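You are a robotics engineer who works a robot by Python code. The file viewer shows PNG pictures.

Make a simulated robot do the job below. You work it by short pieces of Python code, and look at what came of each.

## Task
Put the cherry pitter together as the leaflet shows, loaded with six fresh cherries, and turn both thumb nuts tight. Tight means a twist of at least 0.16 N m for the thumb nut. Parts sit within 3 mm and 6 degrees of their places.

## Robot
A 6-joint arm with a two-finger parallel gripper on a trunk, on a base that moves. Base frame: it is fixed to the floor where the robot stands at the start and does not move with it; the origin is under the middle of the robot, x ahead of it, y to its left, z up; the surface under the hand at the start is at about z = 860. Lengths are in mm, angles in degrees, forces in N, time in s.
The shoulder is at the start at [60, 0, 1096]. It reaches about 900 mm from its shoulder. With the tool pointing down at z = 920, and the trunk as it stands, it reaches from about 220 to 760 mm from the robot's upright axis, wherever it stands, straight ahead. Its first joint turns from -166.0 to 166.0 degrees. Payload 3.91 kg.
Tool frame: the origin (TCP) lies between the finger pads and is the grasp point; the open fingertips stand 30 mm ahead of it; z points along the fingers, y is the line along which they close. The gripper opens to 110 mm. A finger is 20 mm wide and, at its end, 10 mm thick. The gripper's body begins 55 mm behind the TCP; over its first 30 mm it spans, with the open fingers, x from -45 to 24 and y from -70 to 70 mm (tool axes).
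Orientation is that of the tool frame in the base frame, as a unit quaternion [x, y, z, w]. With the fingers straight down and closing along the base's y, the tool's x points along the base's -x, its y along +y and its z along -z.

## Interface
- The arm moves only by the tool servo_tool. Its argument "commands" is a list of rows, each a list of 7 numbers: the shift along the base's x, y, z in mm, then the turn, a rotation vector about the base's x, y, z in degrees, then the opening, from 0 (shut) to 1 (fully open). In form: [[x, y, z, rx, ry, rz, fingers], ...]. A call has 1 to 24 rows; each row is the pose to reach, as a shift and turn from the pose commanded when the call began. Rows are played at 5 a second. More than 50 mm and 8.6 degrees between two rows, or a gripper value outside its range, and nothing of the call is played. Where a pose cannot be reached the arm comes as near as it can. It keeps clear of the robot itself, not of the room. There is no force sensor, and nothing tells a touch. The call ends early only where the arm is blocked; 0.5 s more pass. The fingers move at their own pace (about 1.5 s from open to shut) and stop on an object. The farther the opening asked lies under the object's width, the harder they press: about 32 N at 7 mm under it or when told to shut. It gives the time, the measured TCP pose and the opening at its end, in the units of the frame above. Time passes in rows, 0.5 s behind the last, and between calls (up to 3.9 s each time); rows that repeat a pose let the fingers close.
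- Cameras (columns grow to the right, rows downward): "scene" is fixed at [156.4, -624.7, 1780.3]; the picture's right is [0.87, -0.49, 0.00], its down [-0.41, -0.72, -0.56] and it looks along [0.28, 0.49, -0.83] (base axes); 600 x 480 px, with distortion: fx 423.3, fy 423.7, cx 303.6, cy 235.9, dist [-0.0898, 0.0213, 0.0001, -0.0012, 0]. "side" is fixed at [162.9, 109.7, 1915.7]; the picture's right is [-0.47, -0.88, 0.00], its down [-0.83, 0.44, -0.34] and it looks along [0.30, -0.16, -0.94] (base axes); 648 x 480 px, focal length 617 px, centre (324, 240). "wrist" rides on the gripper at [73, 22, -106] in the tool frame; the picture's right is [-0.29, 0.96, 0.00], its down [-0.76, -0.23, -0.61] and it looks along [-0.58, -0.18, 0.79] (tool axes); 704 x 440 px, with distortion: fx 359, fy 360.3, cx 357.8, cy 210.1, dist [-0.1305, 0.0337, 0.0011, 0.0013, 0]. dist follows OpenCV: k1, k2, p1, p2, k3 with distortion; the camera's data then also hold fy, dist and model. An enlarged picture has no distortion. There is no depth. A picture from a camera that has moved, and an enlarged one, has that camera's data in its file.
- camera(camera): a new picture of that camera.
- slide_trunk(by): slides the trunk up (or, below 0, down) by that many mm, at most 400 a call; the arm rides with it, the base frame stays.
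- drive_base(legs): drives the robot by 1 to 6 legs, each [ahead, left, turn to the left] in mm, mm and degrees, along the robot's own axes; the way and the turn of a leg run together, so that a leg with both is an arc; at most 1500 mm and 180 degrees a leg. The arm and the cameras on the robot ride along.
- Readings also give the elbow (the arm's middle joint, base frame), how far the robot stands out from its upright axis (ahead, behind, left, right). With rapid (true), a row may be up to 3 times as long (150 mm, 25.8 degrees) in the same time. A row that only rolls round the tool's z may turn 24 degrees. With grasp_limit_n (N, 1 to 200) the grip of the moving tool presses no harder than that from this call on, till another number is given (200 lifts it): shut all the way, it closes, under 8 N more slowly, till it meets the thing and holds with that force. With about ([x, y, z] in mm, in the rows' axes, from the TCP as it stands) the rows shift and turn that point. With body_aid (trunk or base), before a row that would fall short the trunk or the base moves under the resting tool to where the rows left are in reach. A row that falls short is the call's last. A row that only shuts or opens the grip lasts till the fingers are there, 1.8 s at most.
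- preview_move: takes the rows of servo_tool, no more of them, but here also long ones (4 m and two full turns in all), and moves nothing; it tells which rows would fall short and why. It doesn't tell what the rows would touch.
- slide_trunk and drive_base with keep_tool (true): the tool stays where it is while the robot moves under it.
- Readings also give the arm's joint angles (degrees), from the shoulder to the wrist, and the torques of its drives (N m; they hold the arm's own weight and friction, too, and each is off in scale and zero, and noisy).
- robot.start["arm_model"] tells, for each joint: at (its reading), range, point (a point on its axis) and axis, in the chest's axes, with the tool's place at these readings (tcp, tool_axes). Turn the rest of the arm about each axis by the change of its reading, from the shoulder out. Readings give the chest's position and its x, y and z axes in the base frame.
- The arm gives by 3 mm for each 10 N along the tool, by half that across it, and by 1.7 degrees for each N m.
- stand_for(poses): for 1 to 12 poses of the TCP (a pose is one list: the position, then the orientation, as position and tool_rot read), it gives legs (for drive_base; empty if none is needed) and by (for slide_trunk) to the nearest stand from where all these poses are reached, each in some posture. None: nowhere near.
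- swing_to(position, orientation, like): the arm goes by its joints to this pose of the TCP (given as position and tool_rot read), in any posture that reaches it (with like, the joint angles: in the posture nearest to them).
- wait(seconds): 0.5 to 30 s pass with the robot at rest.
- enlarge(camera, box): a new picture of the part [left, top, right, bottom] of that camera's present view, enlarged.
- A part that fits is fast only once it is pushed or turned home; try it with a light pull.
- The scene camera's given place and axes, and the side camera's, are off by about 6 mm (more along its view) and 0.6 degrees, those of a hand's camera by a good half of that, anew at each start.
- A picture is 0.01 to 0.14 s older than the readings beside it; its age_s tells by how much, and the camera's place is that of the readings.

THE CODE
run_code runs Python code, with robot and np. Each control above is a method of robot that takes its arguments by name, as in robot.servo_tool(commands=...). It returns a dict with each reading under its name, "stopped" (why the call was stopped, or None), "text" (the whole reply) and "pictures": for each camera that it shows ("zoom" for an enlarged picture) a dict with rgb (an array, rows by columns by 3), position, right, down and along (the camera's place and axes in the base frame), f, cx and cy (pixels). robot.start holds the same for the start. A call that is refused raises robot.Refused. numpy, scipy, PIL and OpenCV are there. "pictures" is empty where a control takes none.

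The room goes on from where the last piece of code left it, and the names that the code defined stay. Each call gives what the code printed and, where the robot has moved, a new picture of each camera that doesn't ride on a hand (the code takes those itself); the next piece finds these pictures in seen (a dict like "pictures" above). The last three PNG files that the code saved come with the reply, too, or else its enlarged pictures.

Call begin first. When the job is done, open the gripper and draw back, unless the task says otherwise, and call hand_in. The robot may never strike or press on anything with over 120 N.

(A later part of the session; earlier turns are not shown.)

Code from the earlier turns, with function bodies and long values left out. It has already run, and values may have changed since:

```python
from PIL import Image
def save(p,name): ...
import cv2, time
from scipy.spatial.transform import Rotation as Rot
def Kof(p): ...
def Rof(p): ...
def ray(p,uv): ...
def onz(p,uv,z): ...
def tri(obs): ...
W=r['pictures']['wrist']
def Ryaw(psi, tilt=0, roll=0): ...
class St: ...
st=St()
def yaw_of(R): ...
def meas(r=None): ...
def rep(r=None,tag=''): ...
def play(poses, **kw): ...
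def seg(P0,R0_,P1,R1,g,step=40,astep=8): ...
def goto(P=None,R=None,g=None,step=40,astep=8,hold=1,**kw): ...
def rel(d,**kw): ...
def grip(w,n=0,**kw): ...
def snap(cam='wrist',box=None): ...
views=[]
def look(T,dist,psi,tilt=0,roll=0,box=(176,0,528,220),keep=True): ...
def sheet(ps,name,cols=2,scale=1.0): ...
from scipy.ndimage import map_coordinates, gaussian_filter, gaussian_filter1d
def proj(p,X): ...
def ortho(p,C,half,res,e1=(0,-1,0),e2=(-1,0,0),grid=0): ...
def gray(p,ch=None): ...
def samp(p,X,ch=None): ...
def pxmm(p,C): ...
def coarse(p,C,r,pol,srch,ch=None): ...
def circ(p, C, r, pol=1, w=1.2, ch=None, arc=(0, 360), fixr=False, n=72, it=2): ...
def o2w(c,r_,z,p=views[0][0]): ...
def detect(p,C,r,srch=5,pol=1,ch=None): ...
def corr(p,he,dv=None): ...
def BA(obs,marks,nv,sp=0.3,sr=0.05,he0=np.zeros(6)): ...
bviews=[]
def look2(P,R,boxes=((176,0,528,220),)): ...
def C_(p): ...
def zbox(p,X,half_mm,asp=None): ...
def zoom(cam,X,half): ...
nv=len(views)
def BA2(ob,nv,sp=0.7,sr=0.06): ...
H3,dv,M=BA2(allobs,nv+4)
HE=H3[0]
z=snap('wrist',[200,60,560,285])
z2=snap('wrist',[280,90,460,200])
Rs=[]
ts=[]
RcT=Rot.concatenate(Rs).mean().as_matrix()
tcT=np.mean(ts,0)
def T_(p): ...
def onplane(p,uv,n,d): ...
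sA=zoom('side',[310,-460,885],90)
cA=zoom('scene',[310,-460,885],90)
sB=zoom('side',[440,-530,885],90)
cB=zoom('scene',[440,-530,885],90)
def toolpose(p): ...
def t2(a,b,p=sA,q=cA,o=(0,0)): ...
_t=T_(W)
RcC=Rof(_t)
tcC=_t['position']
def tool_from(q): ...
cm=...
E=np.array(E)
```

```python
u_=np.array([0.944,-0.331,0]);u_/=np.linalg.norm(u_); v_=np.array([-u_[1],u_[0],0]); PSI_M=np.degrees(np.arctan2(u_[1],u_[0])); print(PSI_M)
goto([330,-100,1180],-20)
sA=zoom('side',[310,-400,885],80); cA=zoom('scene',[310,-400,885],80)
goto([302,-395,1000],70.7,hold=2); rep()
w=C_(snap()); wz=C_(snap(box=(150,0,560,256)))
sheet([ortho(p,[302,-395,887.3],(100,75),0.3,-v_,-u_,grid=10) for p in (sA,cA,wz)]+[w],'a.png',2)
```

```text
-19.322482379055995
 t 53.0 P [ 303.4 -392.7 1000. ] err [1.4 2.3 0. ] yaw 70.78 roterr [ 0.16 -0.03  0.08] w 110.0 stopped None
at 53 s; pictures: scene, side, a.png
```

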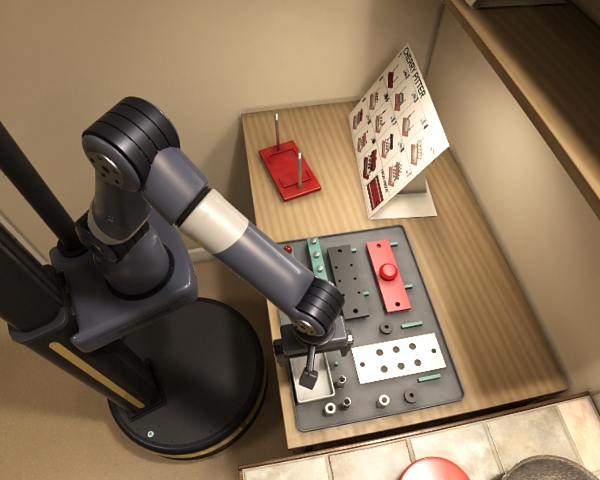

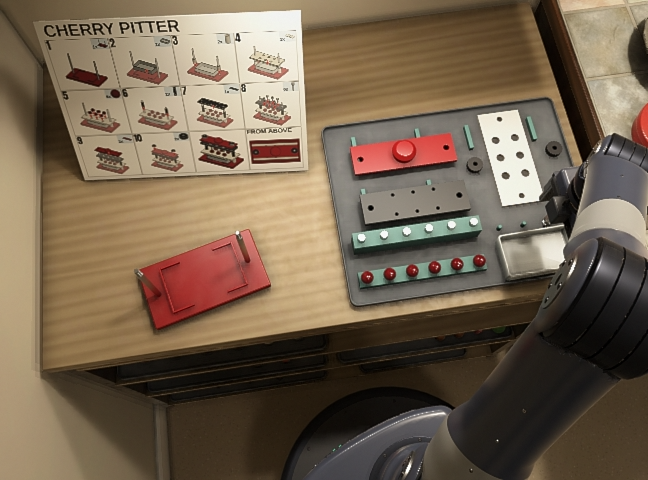

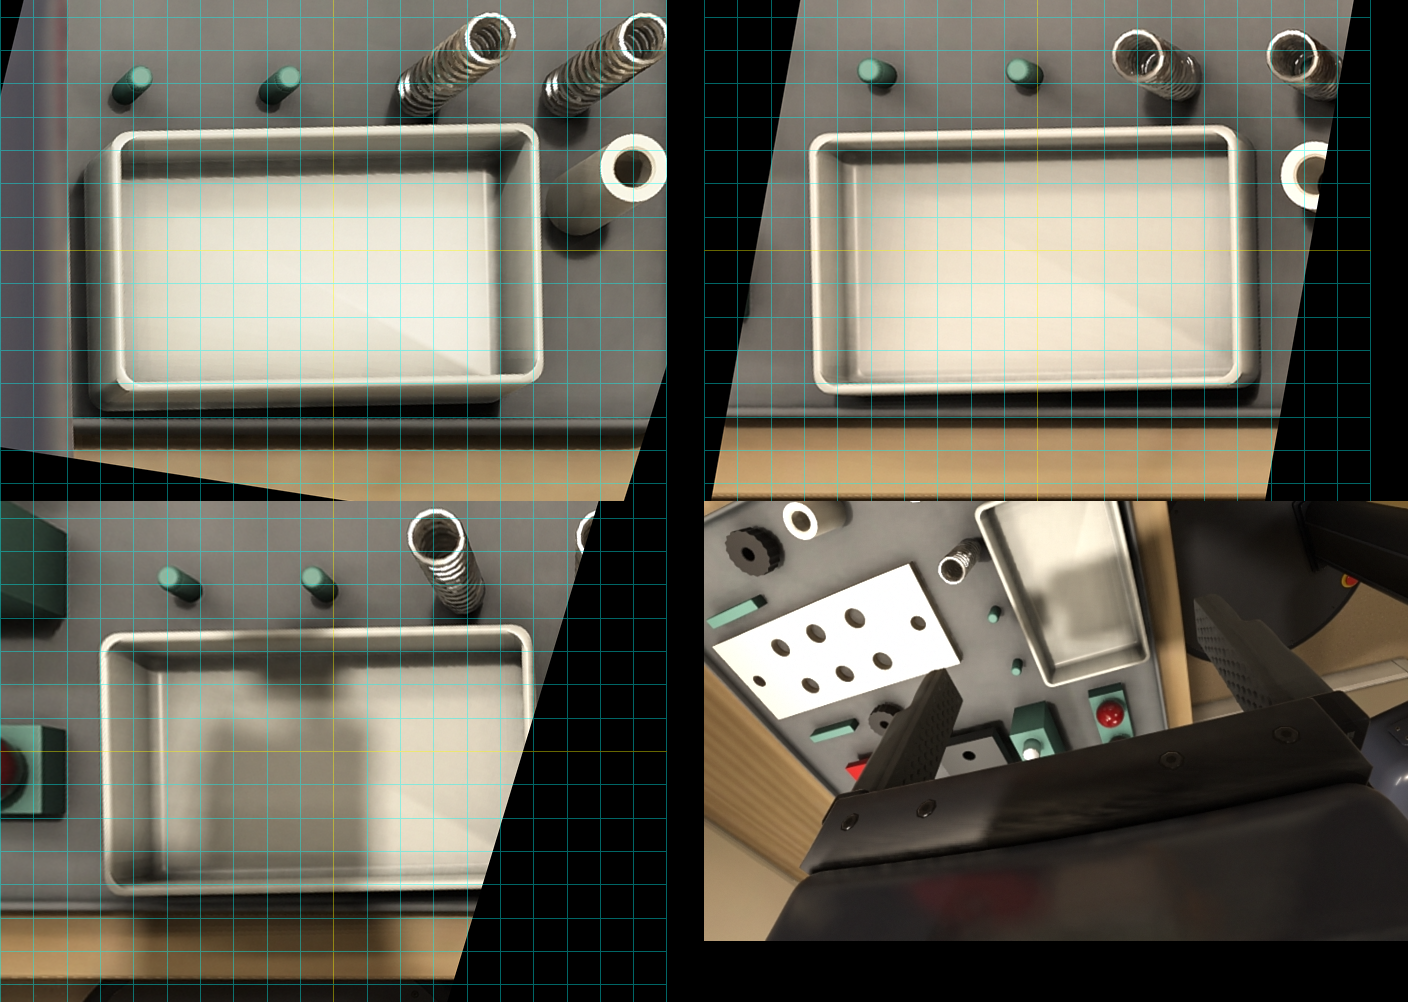

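```python
def o2X(C,half,res,e1,e2,c,r): return np.array(C,float)+(c*res-half[0])*np.array(e1)+(r*res-half[1])*np.array(e2)
def tri_o(ps,crs,C,half,res,e1,e2): return tri([(p,proj(p,o2X(C,half,res,e1,e2,*cr))) for p,cr in zip(ps,crs)])
A=([302,-395,887.3],(100,75),0.3,-v_,-u_)
print('peg',tri_o((sA,cA,wz),[(289,76),(314,70),(311,76)],*A))
print('corner',tri_o((sA,cA,wz),[(119,138),(113,139),(108,138)],*A),tri_o((sA,cA,wz),[(125,385),(119,387),(113,387)],*A))
print('spring1',tri_o((sA,cA,wz),[(489,38),(435,55),(436,34)],*A))
goto([430,-150,1080],0,hold=2)
wq=C_(snap()); P,R=tool_from(wq)
cz=zoom('scene',wq['position']+[20,0,-20],70)
def draw(p,pts,col=(0,255,0),im=None,r=2):
    im=p['rgb'].copy() if im is None else im
    for uv in np.atleast_2d(proj(p,pts)): cv2.circle(im,(int(round(uv[0]*8)),int(round(uv[1]*8))),r*8,col,-1,cv2.LINE_AA,3)
    return im
Rw=Rof(wq)
im=draw(cz,[wq['position']],(255,0,0)); im=draw(cz,[wq['position']+Rw@[a,b,c] for a in(-14,14) for b in (-14,14) for c in (0,-25)],im=im)
Image.fromarray(im).save('a.png')
```

```text
peg (array([ 357.28, -404.47,  877.73]), [0.16, 0.71, 0.64])
corner (array([ 354.59, -344.21,  890.37]), [0.2, 0.36, 0.31]) (array([ 284.29, -321.39,  890.51]), [0.22, 0.45, 0.54])
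spring1 (array([ 342.58, -447.12,  910.83]), [0.17, 0.71, 0.78])
at 56 s; pictures: scene, side, a.png
```

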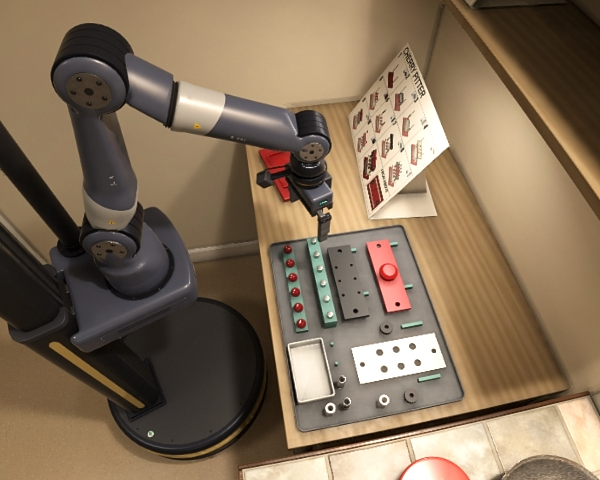

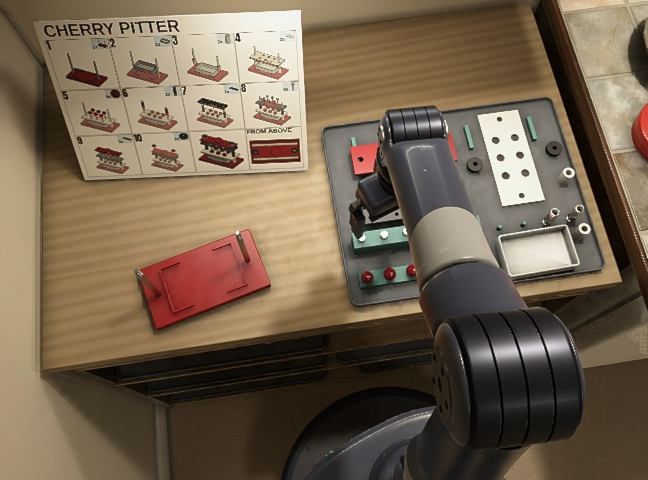

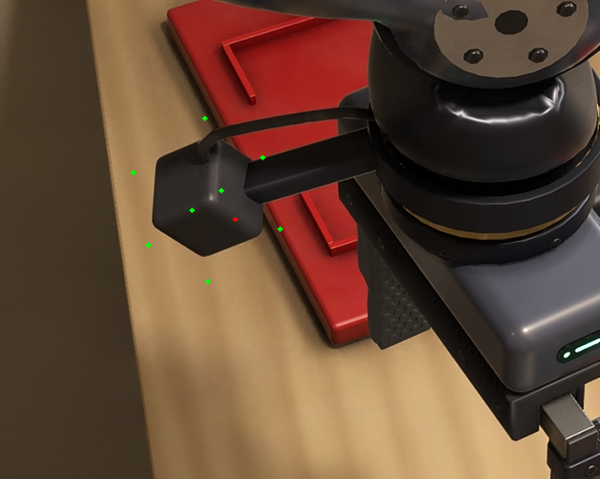

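```python
def est():
    # tool pose from the two noisy readings
    p=snap(); P1,R1=toolpose(p); P2,R2=meas()
    return (P1+P2)/2, Rot.concatenate([R1,R2]).mean()
TRAY=np.array([300.2,-391.9,0])
goto([300.2,-391.9,1000],71.9,g=90/110)
goto(TRAY+[0,0,930],hold=2); rep(); print(est()[0])
goto(TRAY+[0,0,911.5],step=10,hold=2); rep(); print(est()[0])
w=C_(snap()); cz=zoom('scene',TRAY+[0,0,890],70)
sheet([w,cz],'a.png')
```

```text
 t 60.3 P [ 299.  -389.1  929.1] err [-1.2  2.8 -0.9] yaw 72.02 roterr [-0.04  0.25  0.12] w 90.0 stopped None
[ 298.75 -389.94  929.24]
 t 61.2 P [ 300.3 -388.8  910.6] err [ 0.1  3.1 -0.9] yaw 71.86 roterr [ 0.12  0.23 -0.04] w 90.0 stopped None
[ 299.66 -390.08  911.15]
at 61 s; pictures: scene, side, a.png
```

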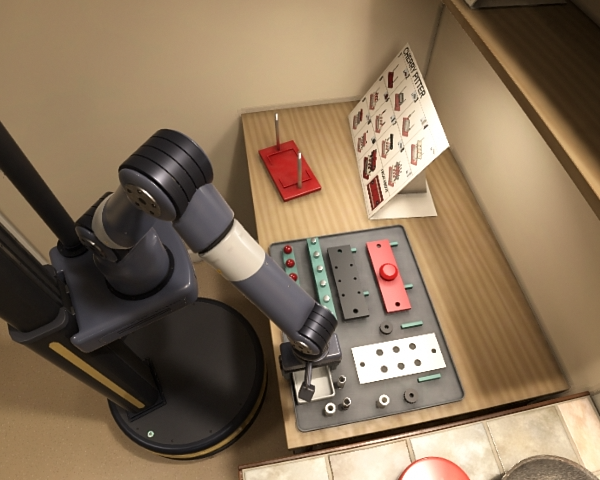

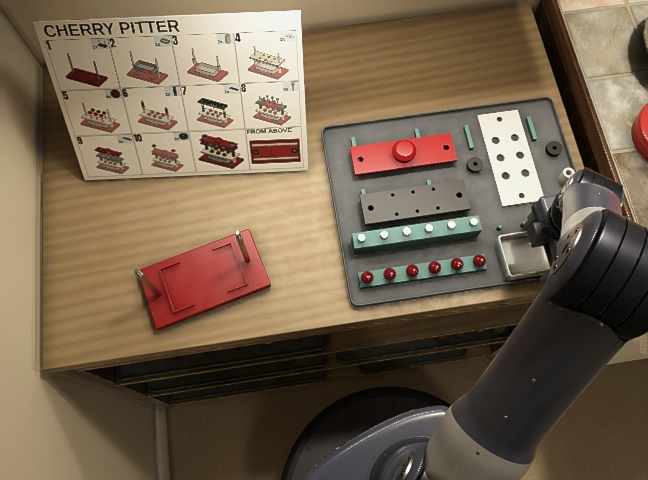

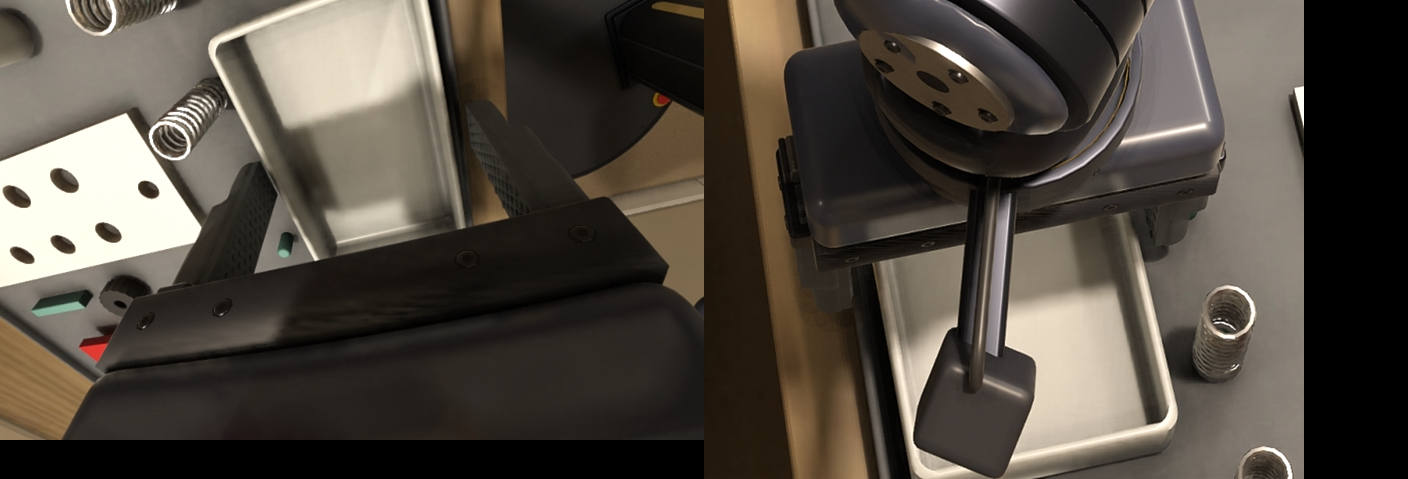

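```python
grip(0,grasp_limit_n=15); rep()
st.last=robot.wait(seconds=0.5); rep()
rel([0,0,10],step=5); rel([0,0,70],step=20); rep()
w=snap(); wz=snap(box=(170,0,590,262))
# tool-frame ortho: picture right = +y, picture down = -x
def orthoT(p,z,half=(60,80),res=0.2,C=(0,0),grid=10): return ortho(T_(p),[C[0],C[1],z],half,res,(0,1,0),(-1,0,0),grid)
sheet([orthoT(wz,21)],'a.png',1); save(w,'b.png')
```

```text
t 62.5 P [ 300.4 -389.   911. ] err [ 0.2  2.9 -0.5] yaw 71.93 roterr [-0.13  0.19  0.03] w 77.1 stopped None
 t 63.0 P [ 300.3 -389.   911. ] err [ 0.1  2.9 -0.5] yaw 71.93 roterr [-0.13  0.19  0.03] w 77.1 stopped None
 t 65.1 P [ 300.5 -390.5  990.4] err [ 0.3  1.4 -1.1] yaw 71.93 roterr [-0.13  0.19  0.03] w 77.1 stopped None
at 65 s; pictures: scene, side, a.png, b.png
```

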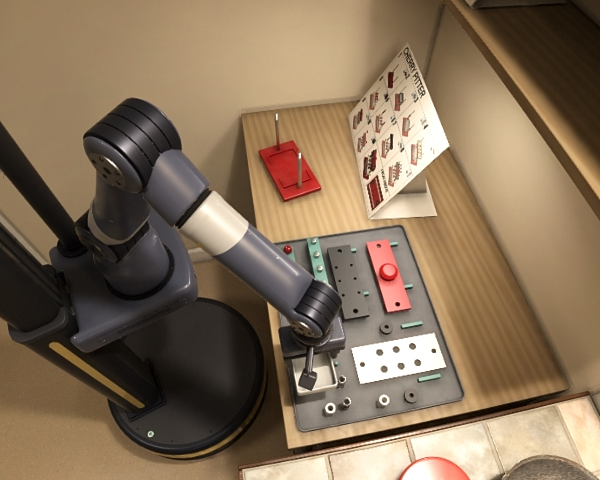

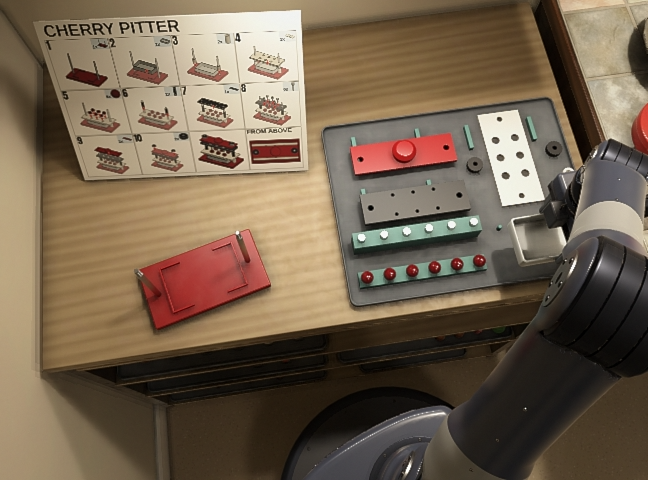

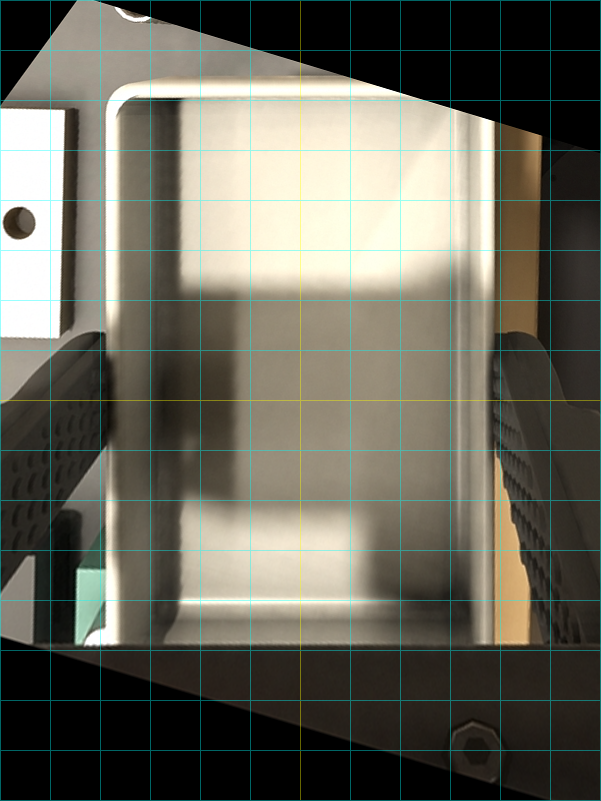

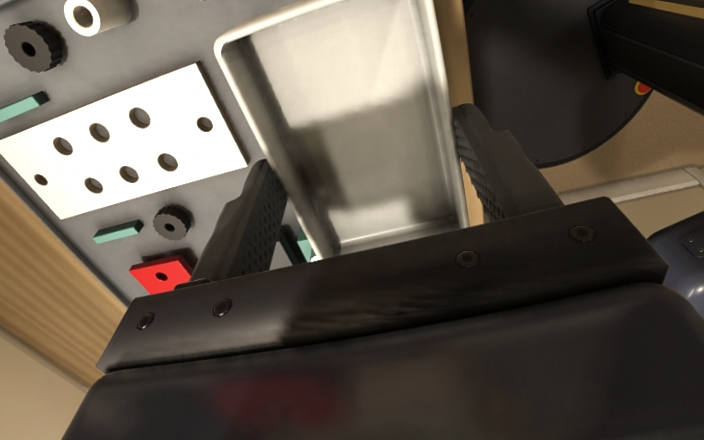

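```python
ut=Rot.from_euler('z',-18.1,degrees=True).apply([1,0,0]); vt=np.array([-ut[1],ut[0],0])
import matplotlib; matplotlib.use('Agg'); import matplotlib.pyplot as plt
BC=(M['pR']+M['pL'])/2; BC[2]=0; a_=M['pL']-M['pR']; a_[2]=0; a_/=np.linalg.norm(a_); b_=np.array([a_[1],-a_[0],0]); PSI_B=np.degrees(np.arctan2(a_[1],a_[0])); print(BC,a_,PSI_B)
fig,ax=plt.subplots(4,2,figsize=(13,10))
def prof(p,C,d,t,lat,ls): return np.nanmean([samp(p,np.array(C)+t[:,None]*d+l*lat) for l in ls],0)
for p,l in ((sA,'side'),(cA,'scene')):
    for j,s in enumerate((-1,1)):
        t=np.arange(56,70,0.05); ax[0,j].plot(t,prof(p,TRAY+[0,0,890],s*vt,t,ut,range(-20,20,2)),label=l)
        t=np.arange(32,46,0.05); ax[1,j].plot(t,prof(p,TRAY+[0,0,890],s*ut,t,vt,range(-30,30,2)),label=l)
for k in range(4):
    p=corr(bviews[k][1],HE,dv[nv+k])
    for j,s in enumerate((-1,1)):
        t=np.arange(58,72,0.05); ax[2,j].plot(t,prof(p,BC+[0,0,881.2],s*a_,t,b_,range(-35,-20,2)),label=str(k))
        t=np.arange(34,48,0.05); ax[3,j].plot(t,prof(p,BC+[0,0,881.2],s*b_,t,a_,range(-55,-40,2)),label=str(k))
for a in ax.ravel(): a.grid(); a.legend()
plt.tight_layout(); plt.savefig('a.png'); plt.close()
goto([380,-250,1090],75); goto(BC+[0,0,1090],PSI_B,hold=2); rep()
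w=snap(); save(w,'b.png')
```

```text
Traceback (most recent call last):
  File "code24", line 3, in <module>
    import matplotlib; matplotlib.use('Agg'); import matplotlib.pyplot as plt
    ^^^^^^^^^^^^^^^^^
ModuleNotFoundError: No module named 'matplotlib'
at 65 s; pictures: none, as the robot has not moved
```

```python
from scipy.signal import find_peaks
BC=(M['pR']+M['pL'])/2; BC[2]=0; a_=M['pL']-M['pR']; a_[2]=0; a_/=np.linalg.norm(a_); b_=np.array([a_[1],-a_[0],0]); PSI_B=np.degrees(np.arctan2(a_[1],a_[0])); print(BC,a_,PSI_B)
def prof(p,C,d,t,lat,ls,ch=None): return np.nanmean([samp(p,np.array(C)+t[:,None]*d+l*lat,ch) for l in ls],0)
def edges(p,C,d,t0,t1,lat,ls,ch=None,n=4):
    t=np.arange(t0,t1,0.04); g=gaussian_filter1d(np.nan_to_num(prof(p,C,np.array(d),t,np.array(lat),ls,ch)),3,order=1)/0.04
    k,_=find_peaks(np.abs(g),height=6); k=sorted(k[np.argsort(-np.abs(g[k]))[:n]])
    return [(round(float(t[i]),2),int(g[i])) for i in k]
for p,l in ((sA,'side'),(cA,'scene')):
    for s in (-1,1):
        print(l,s,'len',edges(p,TRAY+[0,0,890],s*vt,56,70,ut,range(-20,20,2)),'wid',edges(p,TRAY+[0,0,890],s*ut,32,46,vt,range(-30,30,2)))
for k in range(4):
    p=corr(bviews[k][1],HE,dv[nv+k])
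    for s in (-1,1):
        print(k,s,edges(p,BC+[0,0,881.2],s*a_,58,72,b_,range(-35,-20,2)),edges(p,BC+[0,0,881.2],s*b_,34,48,a_,range(-55,-40,2)))
goto([380,-250,1090],75); goto(BC+[0,0,1090],PSI_B,hold=2); rep()
w=snap(); save(w,'b.png')
```

```text
[538.01 149.67   0.  ] [0.1 1.  0. ] 84.28807596046146
side -1 len [(60.6, 59), (61.56, 44), (62.16, -46), (63.28, -211)] wid [(36.32, 49), (37.84, -43), (38.96, -96), (44.68, -77)]
side 1 len [(62.28, 58), (62.92, 43), (63.48, -39), (64.56, -67)] wid [(35.08, 14), (36.2, 93), (38.84, -263), (39.64, 9)]
scene -1 len [(61.04, 60), (62.64, -63), (63.32, -67), (69.24, 49)] wid [(36.48, 57), (39.12, -123), (39.8, -119), (44.72, 48)]
scene 1 len [(62.12, 69), (63.52, -21), (64.6, -183), (65.36, 14)] wid [(34.04, 46), (36.24, 110), (38.84, -215), (39.56, 16)]
0 -1 [(61.6, -26), (64.16, -62), (65.56, 146), (67.88, -34)] [(40.76, 47), (43.2, -134), (44.56, 47), (47.6, 27)]
0 1 [(65.2, 116), (65.96, -80), (68.0, -78), (70.4, 29)] [(35.48, -46), (37.32, -40), (40.16, 166), (42.36, -57)]
1 -1 [(65.16, 73), (67.2, 60), (67.88, -127), (68.76, 31)] [(39.48, -9), (40.16, 45), (42.84, -61), (45.6, 14)]
1 1 [(62.52, -15), (65.64, 78), (66.56, -42), (68.68, -22)] [(37.04, -25), (39.2, -20), (40.6, 97), (43.08, -21)]
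2 -1 [(60.12, -39), (61.4, -35), (65.68, 152), (68.0, -60)] [(40.8, -54), (41.44, 99), (43.44, -102), (44.32, 53)]
2 1 [(65.4, 60), (65.88, -39), (67.92, -109), (71.64, 30)] [(38.16, -152), (39.6, 190), (41.76, -78), (42.52, 51)]
3 -1 [(61.92, -24), (64.44, -70), (65.84, 139), (68.12, -31)] [(40.92, 23), (43.24, -128), (45.2, 22), (47.68, 29)]
3 1 [(64.96, 114), (65.68, -60), (67.72, -70), (69.92, 28)] [(35.08, -39), (36.72, -37), (40.08, 145), (42.24, -43)]
 t 70.1 P [ 537.1  149.4 1092.6] err [-0.91 -0.27  2.6 ] yaw 84.25 roterr [-0.07  0.25 -0.04] w 77.1 stopped None
at 70 s; pictures: scene, side, b.png
```

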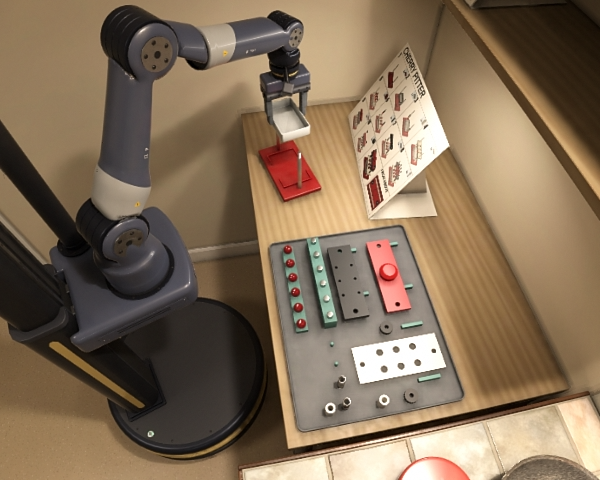

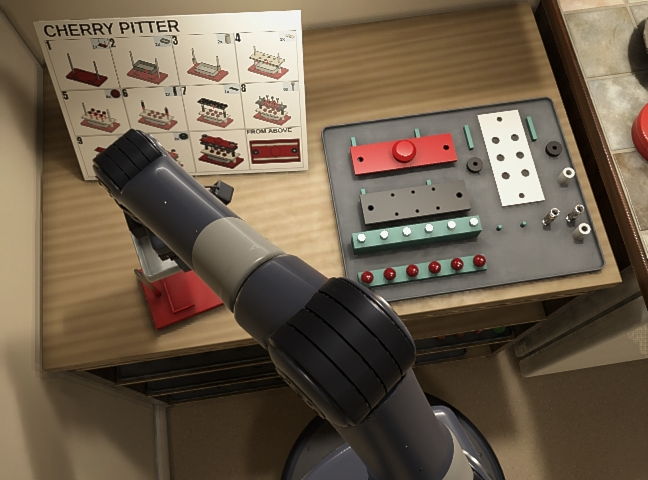

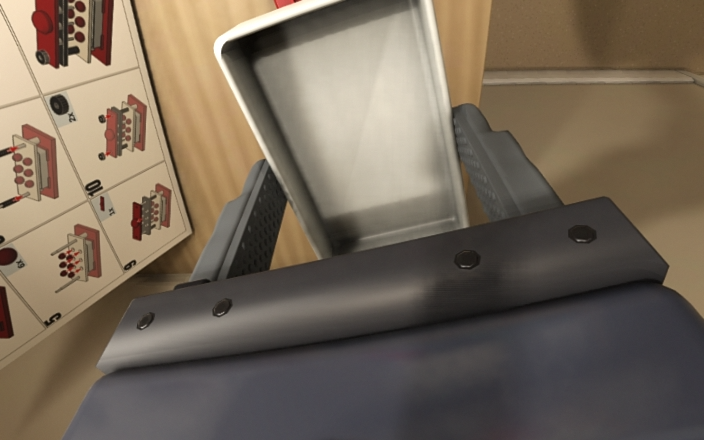

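```python
tgt=BC-0.9*a_+[0,-0.5,0]
goto(tgt+[0,0,1000],step=20); goto(tgt+[0,0,934],step=15,hold=2); rep(); print(est()[0],tgt)
w=C_(snap()); cz=zoom('scene',BC-60*a_+[0,0,890],60); cz2=zoom('scene',BC+[0,0,950],130)
sheet([w,cz,cz2],'a.png')
```

```text
t 73.1 P [538.2 149.7 933.2] err [ 0.28  1.42 -0.8 ] yaw 84.25 roterr [-0.07  0.25 -0.04] w 77.1 stopped None
[538.   149.31 932.84] [537.92 148.28   0.  ]
at 73 s; pictures: scene, side, a.png
```

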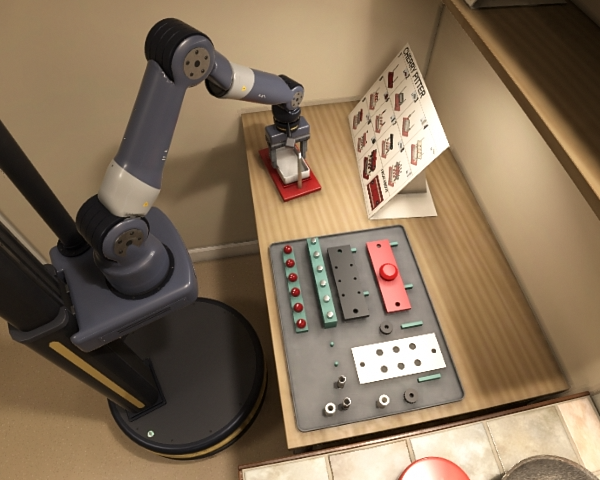

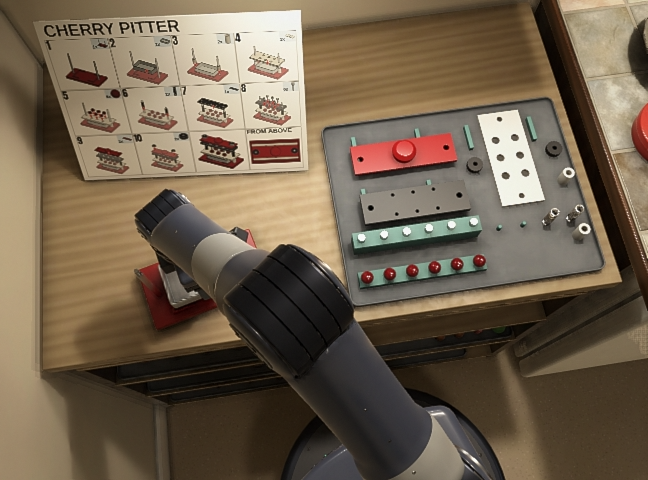

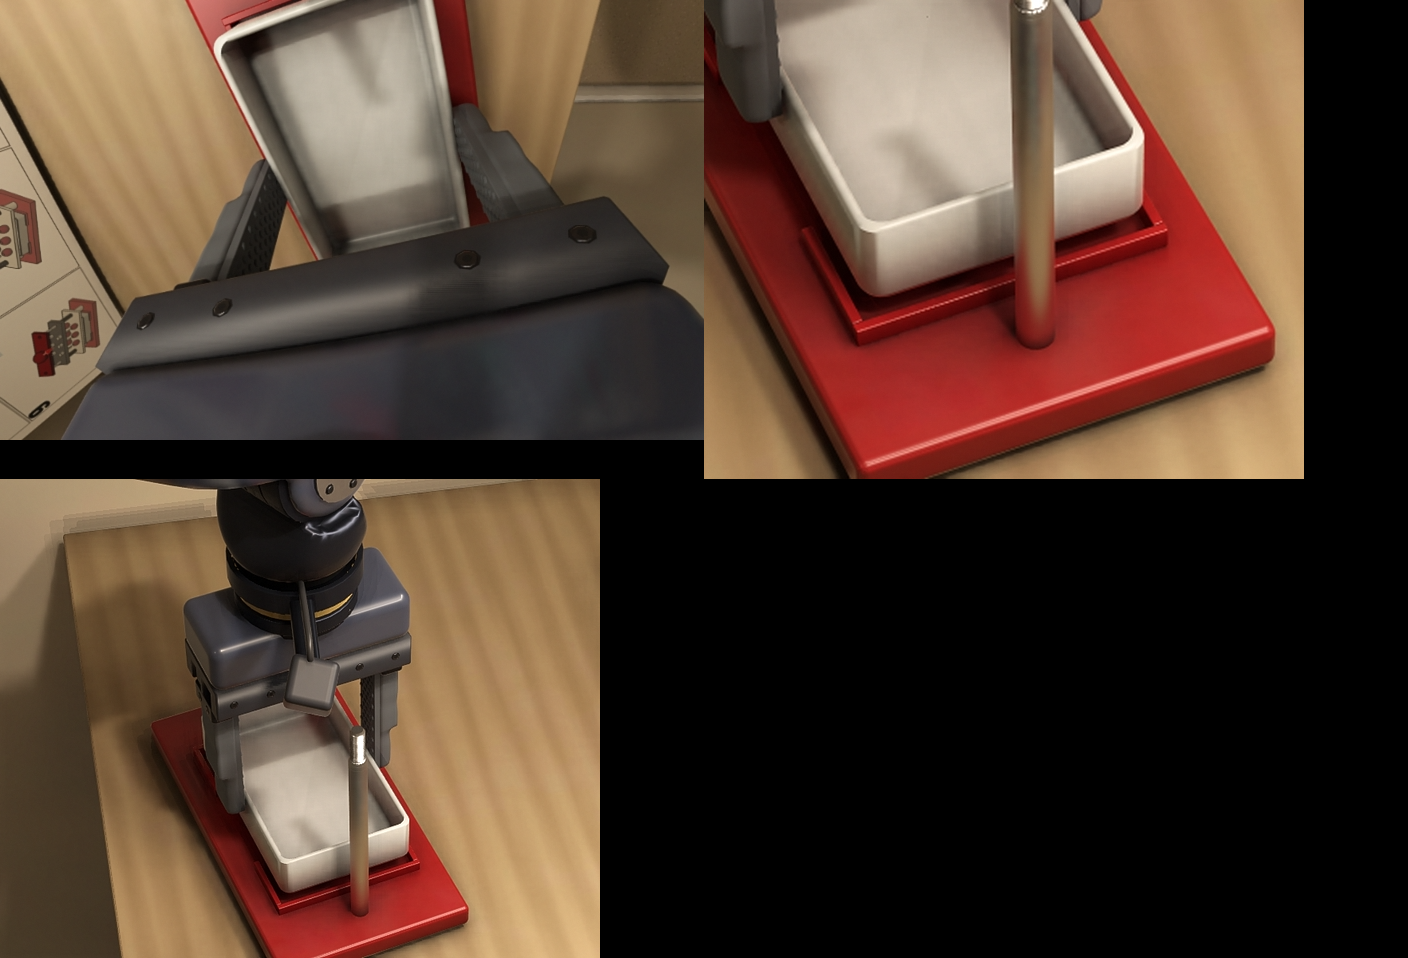

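```python
o,v=ray(cz,(335,349)); d=v[:2]/np.linalg.norm(v[:2]); s=((M['pR'][:2]-5*d)-o[:2])@d/np.linalg.norm(v[:2]); print('base top',o+v*s)
goto(tgt+[0,0,924],step=3,hold=2); rep(); print(est()[0])
cz=zoom('scene',BC-60*a_+[0,0,890],60); w=snap(box=(170,0,590,262))
sheet([cz,orthoT(w,21,res=0.3)],'a.png')
```

```text
base top [527.75  63.52 876.9 ]
 t 74.8 P [537.4 149.4 925.1] err [-0.52  1.12  1.1 ] yaw 84.16 roterr [-0.08  0.08 -0.13] w 77.1 stopped None
[538.09 148.81 924.11]
at 75 s; pictures: scene, side, a.png
```

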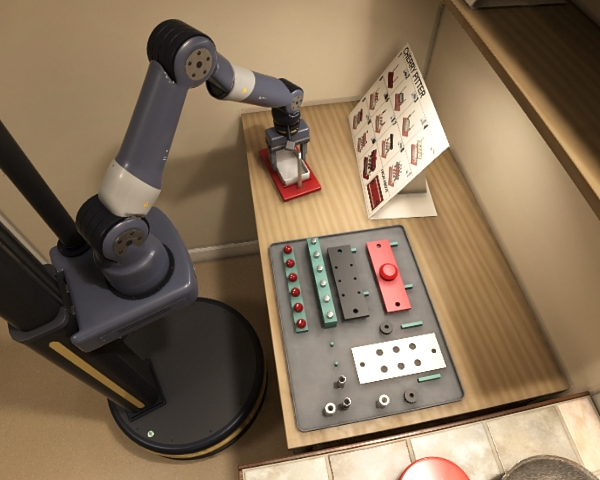

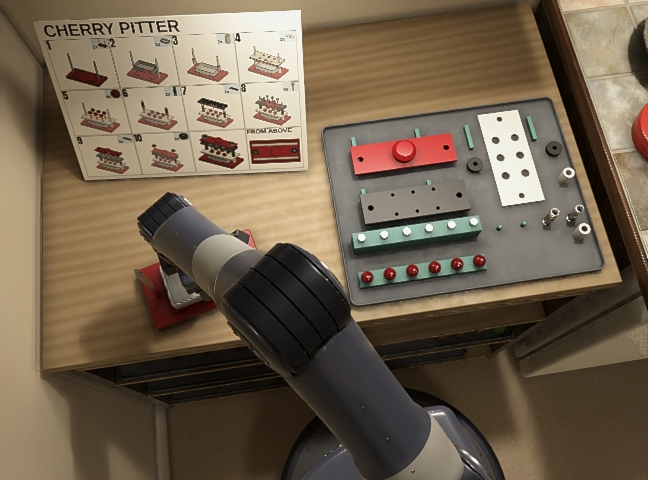

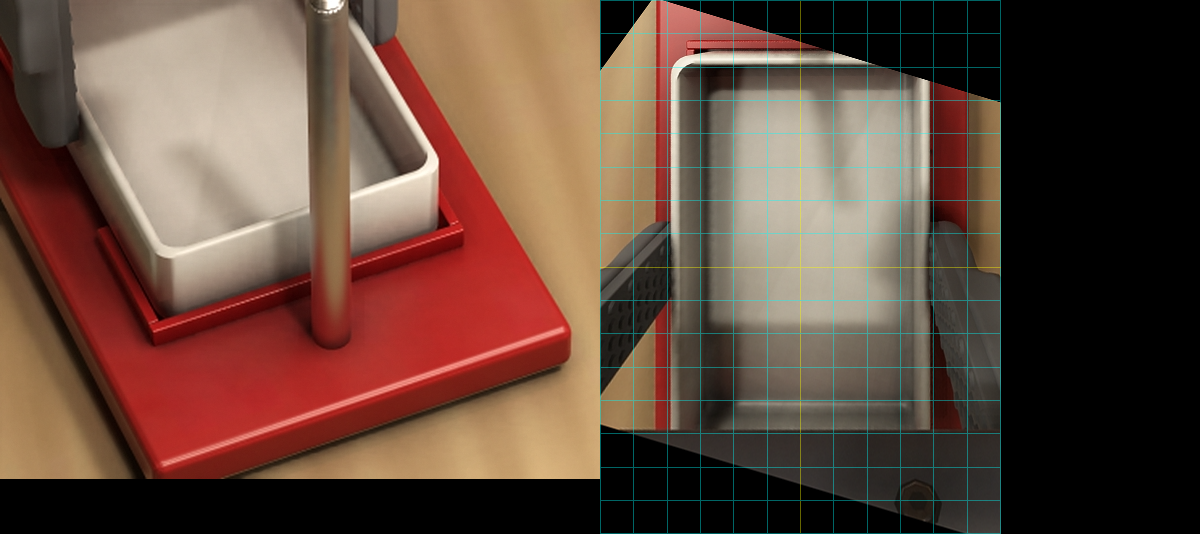

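```python
rel([0,0,-0.7]); grip(92); rel([0,0,30],step=15); goto(BC+[0,0,1080]); 
goto(BC-30*b_+[0,0,1085],PSI_B-90,g=1,hold=2)
w=C_(snap()); wz=C_(snap(box=(176,0,528,220)))
sheet([ortho(wz,BC+[0,0,902.5],(110,65),0.3,-a_,-b_,grid=10),w],'a.png')
for s in (-1,1): print(s,'len',edges(wz,BC+[0,0,902.5],s*a_,56,70,b_,range(-20,20,2)),'wid',edges(wz,BC+[0,0,902.5],s*b_,32,46,a_,range(-30,30,2)))
```

```text
-1 len [(56.84, 19), (57.88, 18), (62.4, 116), (64.76, -103)] wid [(36.2, 45), (37.08, -46), (38.12, -95), (43.36, -61)]
1 len [(58.16, 26), (60.84, 46), (61.8, -76), (63.04, -162)] wid [(36.92, 95), (39.44, -124), (42.2, -80), (43.36, 103)]
at 81 s; pictures: scene, side, a.png
```

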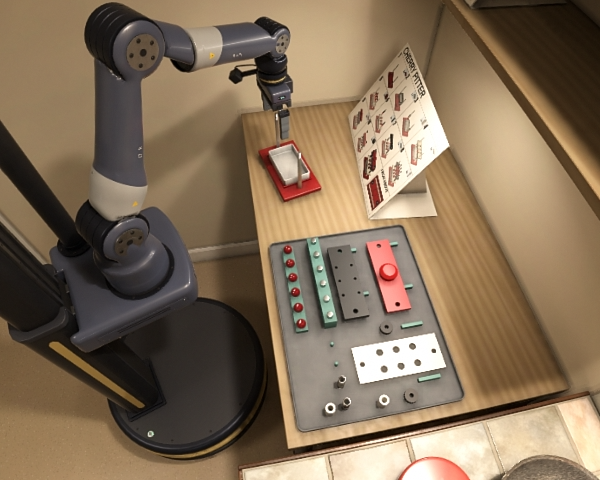

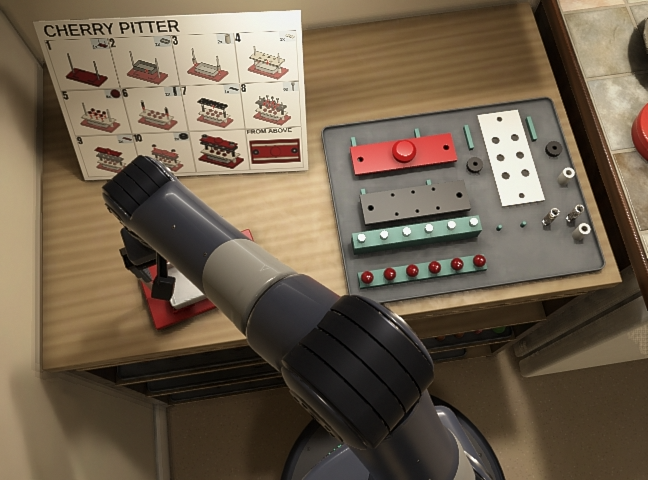

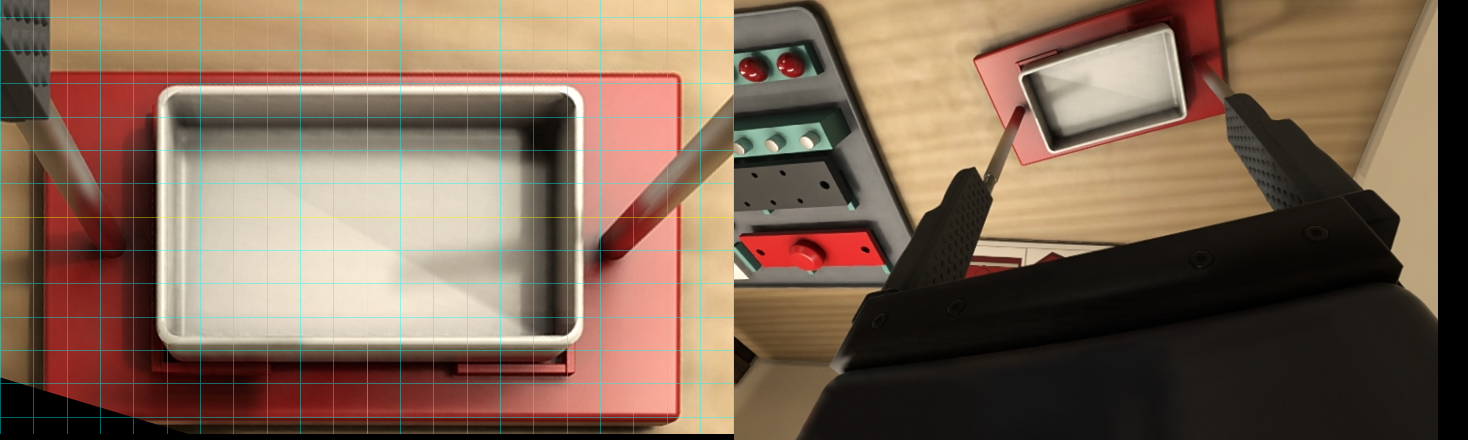

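```python
def wzoom(X,half,base=None):
    base=base or C_(snap())
    return C_(snap(box=zbox(base,X,half)))
SP=[np.array([397.4,-522.9,897.5]),np.array([294.3,-482.4,897.5])]
goto([450,-150,1100],30,g=44/110)
Rg=Ryaw(70,28); Pg=SP[0]-Rg.apply([0,0,15])
print(robot.preview_move(commands=[[*(Pg-st.P),*(Rg*st.R.inv()).as_rotvec(degrees=True),0.4]])['text'])
goto(Pg+[0,0,110],Rg); goto(Pg+[0,0,45],hold=2); rep()
w=C_(snap()); wz=wzoom(SP[0],25,w)
c,s=coarse(wz,SP[0],10,-1,4); f=circ(wz,c,10,-1); print(f); f2=circ(wz,f['C'],5.9,1); print(f2)
sheet([w,wz],'a.png')
```

```text
every row is in reach
 t 88.0 P [ 397.9 -514.5  955.6] err [-1.91  1.78 -0.14] yaw 69.94 roterr [-0.08  0.05 -0.07] w 44.1 stopped None
{'C': array([ 397.86, -522.88,  897.5 ]), 'r': np.float64(10.034466298034841), 'inl': 1.0, 'med': 0.01616099896729839}
{'C': array([ 397.77, -522.87,  897.5 ]), 'r': np.float64(5.660105634819281), 'inl': 1.0, 'med': 0.004482880010879153}
at 88 s; pictures: scene, side, a.png
```

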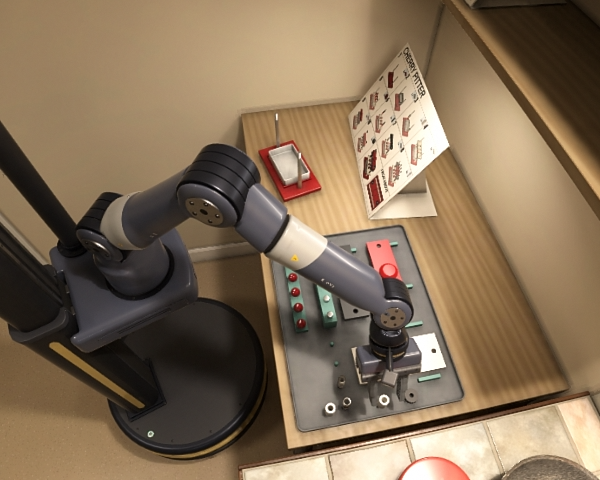

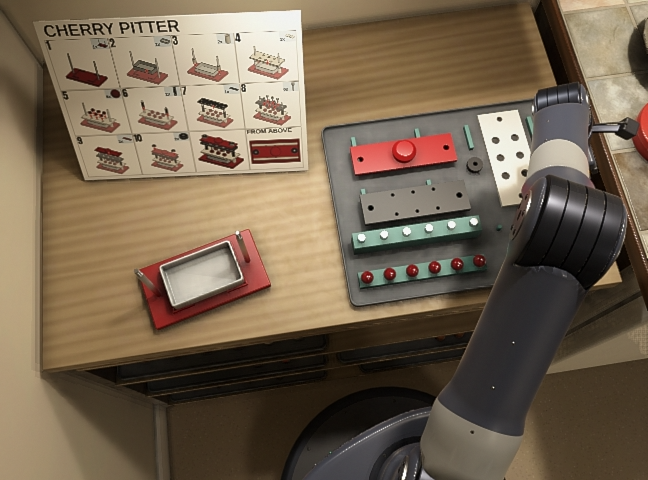

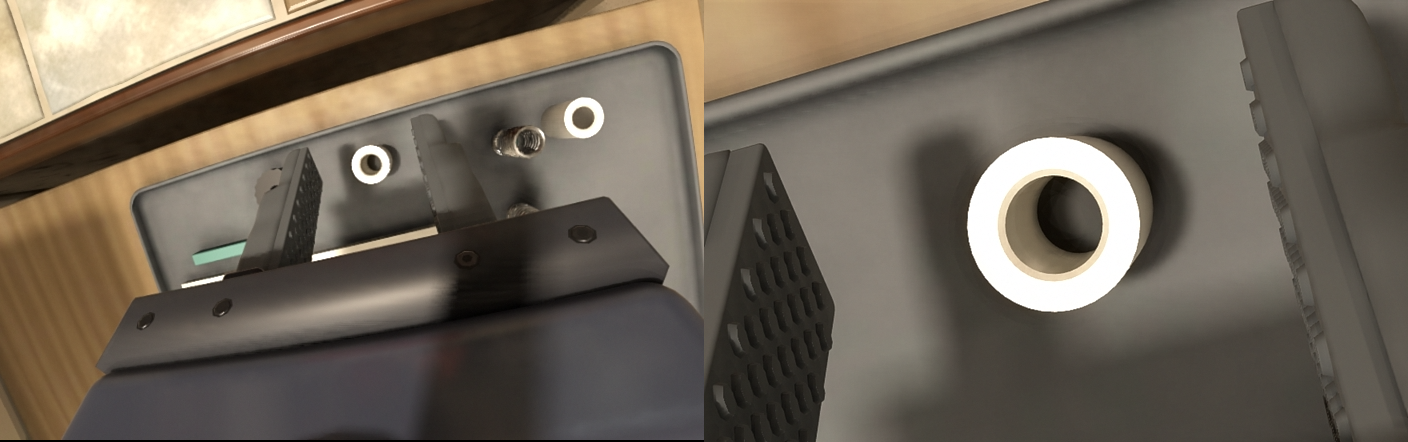

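```python
def off(p,X,Xt):
    P,R=tool_from(p); return np.array(X)-(P+R.apply(Xt))
d=off(wz,f['C'],[0,0,15]); print(d)
rel([d[0],d[1],0]); rel([0,0,d[2]],step=12,hold=2)
wz=wzoom(SP[0],25); f=circ(wz,coarse(wz,SP[0],10,-1,4)[0],10,-1); d=off(wz,f['C'],[0,0,15]); print(f,d)
if np.linalg.norm(d[:2])>0.6: rel([d[0],d[1],0],hold=2)
grip(0,grasp_limit_n=10); st.last=robot.wait(seconds=0.5); rep()
UP=st.R.inv().apply([0,0,1])
rel([0,0,10],step=5); rel([0,0,60],step=20,hold=2); rep()
def held(p,Xt,r,pol=-1,srch=3,**kw):
    P,R=tool_from(p); X=P+R.apply(Xt)
    f=circ(p,coarse(p,X,r,pol,srch)[0],r,pol,**kw); f['T']=R.inv().apply(f['C']-P); return f
P,R=tool_from(C_(snap())); wz=wzoom(P+R.apply([0,0,15]),25); f=held(wz,[0,0,15],10); print(f)
cz=zoom('scene',P+R.apply([0,0,25]),45)
sheet([wz,cz],'a.png')
```

```text
[  2.33  -0.63 -45.2 ]
{'C': array([ 398.23, -522.06,  897.5 ]), 'r': np.float64(9.960334047016925), 'inl': 1.0, 'med': 0.009572489924490668} [-1.15 -1.02  2.66]
 t 93.4 P [ 400.3 -515.7  909.9] err [-0.69  2.23 -0.65] yaw 70.01 roterr [ 0.07 -0.12  0.05] w 19.1 stopped None
 t 95.5 P [ 401.6 -515.7  979.3] err [ 0.61  2.23 -1.25] yaw 70.01 roterr [ 0.07 -0.12  0.05] w 19.1 stopped None
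{'C': array([ 399.67, -523.86,  966.57]), 'r': np.float64(10.143536616933387), 'inl': 0.6666666666666666, 'med': 0.013640569231998079, 'T': array([-0.22, -0.34, 14.88])}
at 96 s; pictures: scene, side, a.png
```

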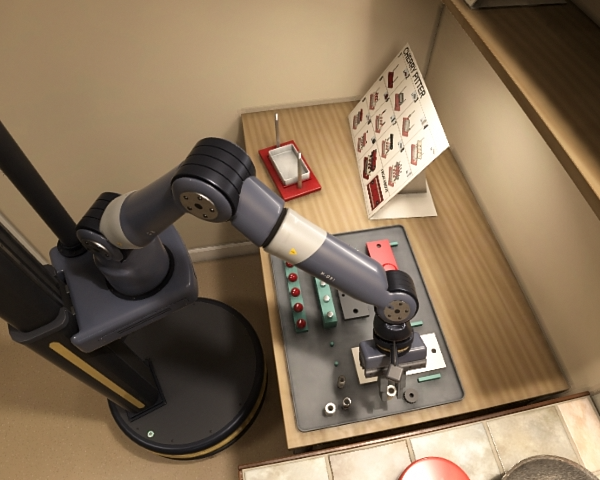

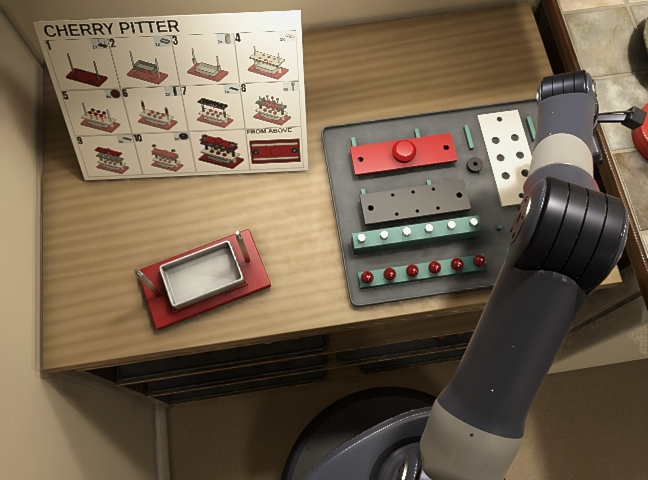

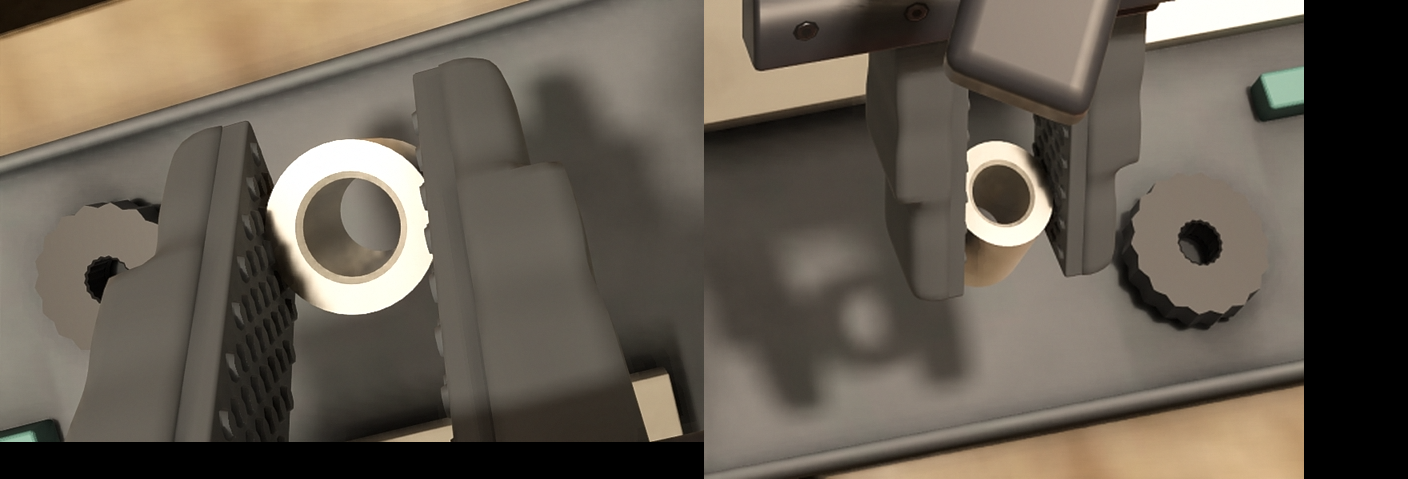

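```python
def depth_fix(p,f,r):
    o=p['position']; return o+(f['C']-o)*r/f['r']
def heldT(p,Xt,r,pol=-1,srch=3,**kw):
    f=held(p,Xt,r,pol,srch,**kw); P,R=tool_from(p); return R.inv().apply(depth_fix(p,f,r)-P),f
Tsp,f=heldT(wz,[0,0,15],10); print(Tsp)
P,R=tool_from(wz); X=P+R.apply(Tsp)
ft=circ(wz,X,5.7,1); print('top bore',ft, ft['C']-X)
fb=circ(wz,X-[0,0,33],5.7,-1,arc=(0,360),w=1.5,fixr=True); print('bottom bore',fb, None if fb is None else fb['C']-X)
Rb=Ryaw(PSI_B,28)
goto(st.P+[0,0,110]); goto([500,-100,1090],Rb)
pR=M['pR'].copy(); pL=M['pL'].copy()
goto(pR+[0,0,33.5+12]-Rb.apply(Tsp)+20*a_,Rb,hold=2); rep()
w=C_(snap()); wz=wzoom(pR+8*a_,28,w); sheet([w,wz],'a.png')
def postfit(p,post,srch=4,ch=None):
    best=None
    for pol in (-1,1):
        c,s=coarse(p,post,3.05,pol,srch,ch); f=circ(p,c,3.05,pol,w=0.5,ch=ch)
        if f and abs(f['r']-3.05)<0.35 and (best is None or f['inl']>best['inl']): best=f
    return best
print(postfit(wz,pR))
```

```text
[ 0.81 -0.05 13.12]
top bore {'C': array([ 399.27, -523.84,  968.61]), 'r': np.float64(5.641340552392733), 'inl': 0.8611111111111112, 'med': 0.011377956961579727} [-0.11  0.    0.  ]
bottom bore {'C': array([ 399.22, -523.81,  935.61]), 'r': 5.7, 'inl': 0.375, 'med': 0.17772066738821035} [ -0.16   0.03 -33.  ]
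 t 101.6 P [ 532.8   97.1 1069.3] err [ 0.33  2.29 -1.75] yaw 84.16 roterr [-0.19  0.05 -0.15] w 19.1 stopped None
{'C': array([ 529.18,   66.26, 1014.35]), 'r': np.float64(2.992411710681005), 'inl': 1.0, 'med': 0.015735925635941506}
at 102 s; pictures: scene, side, a.png
```

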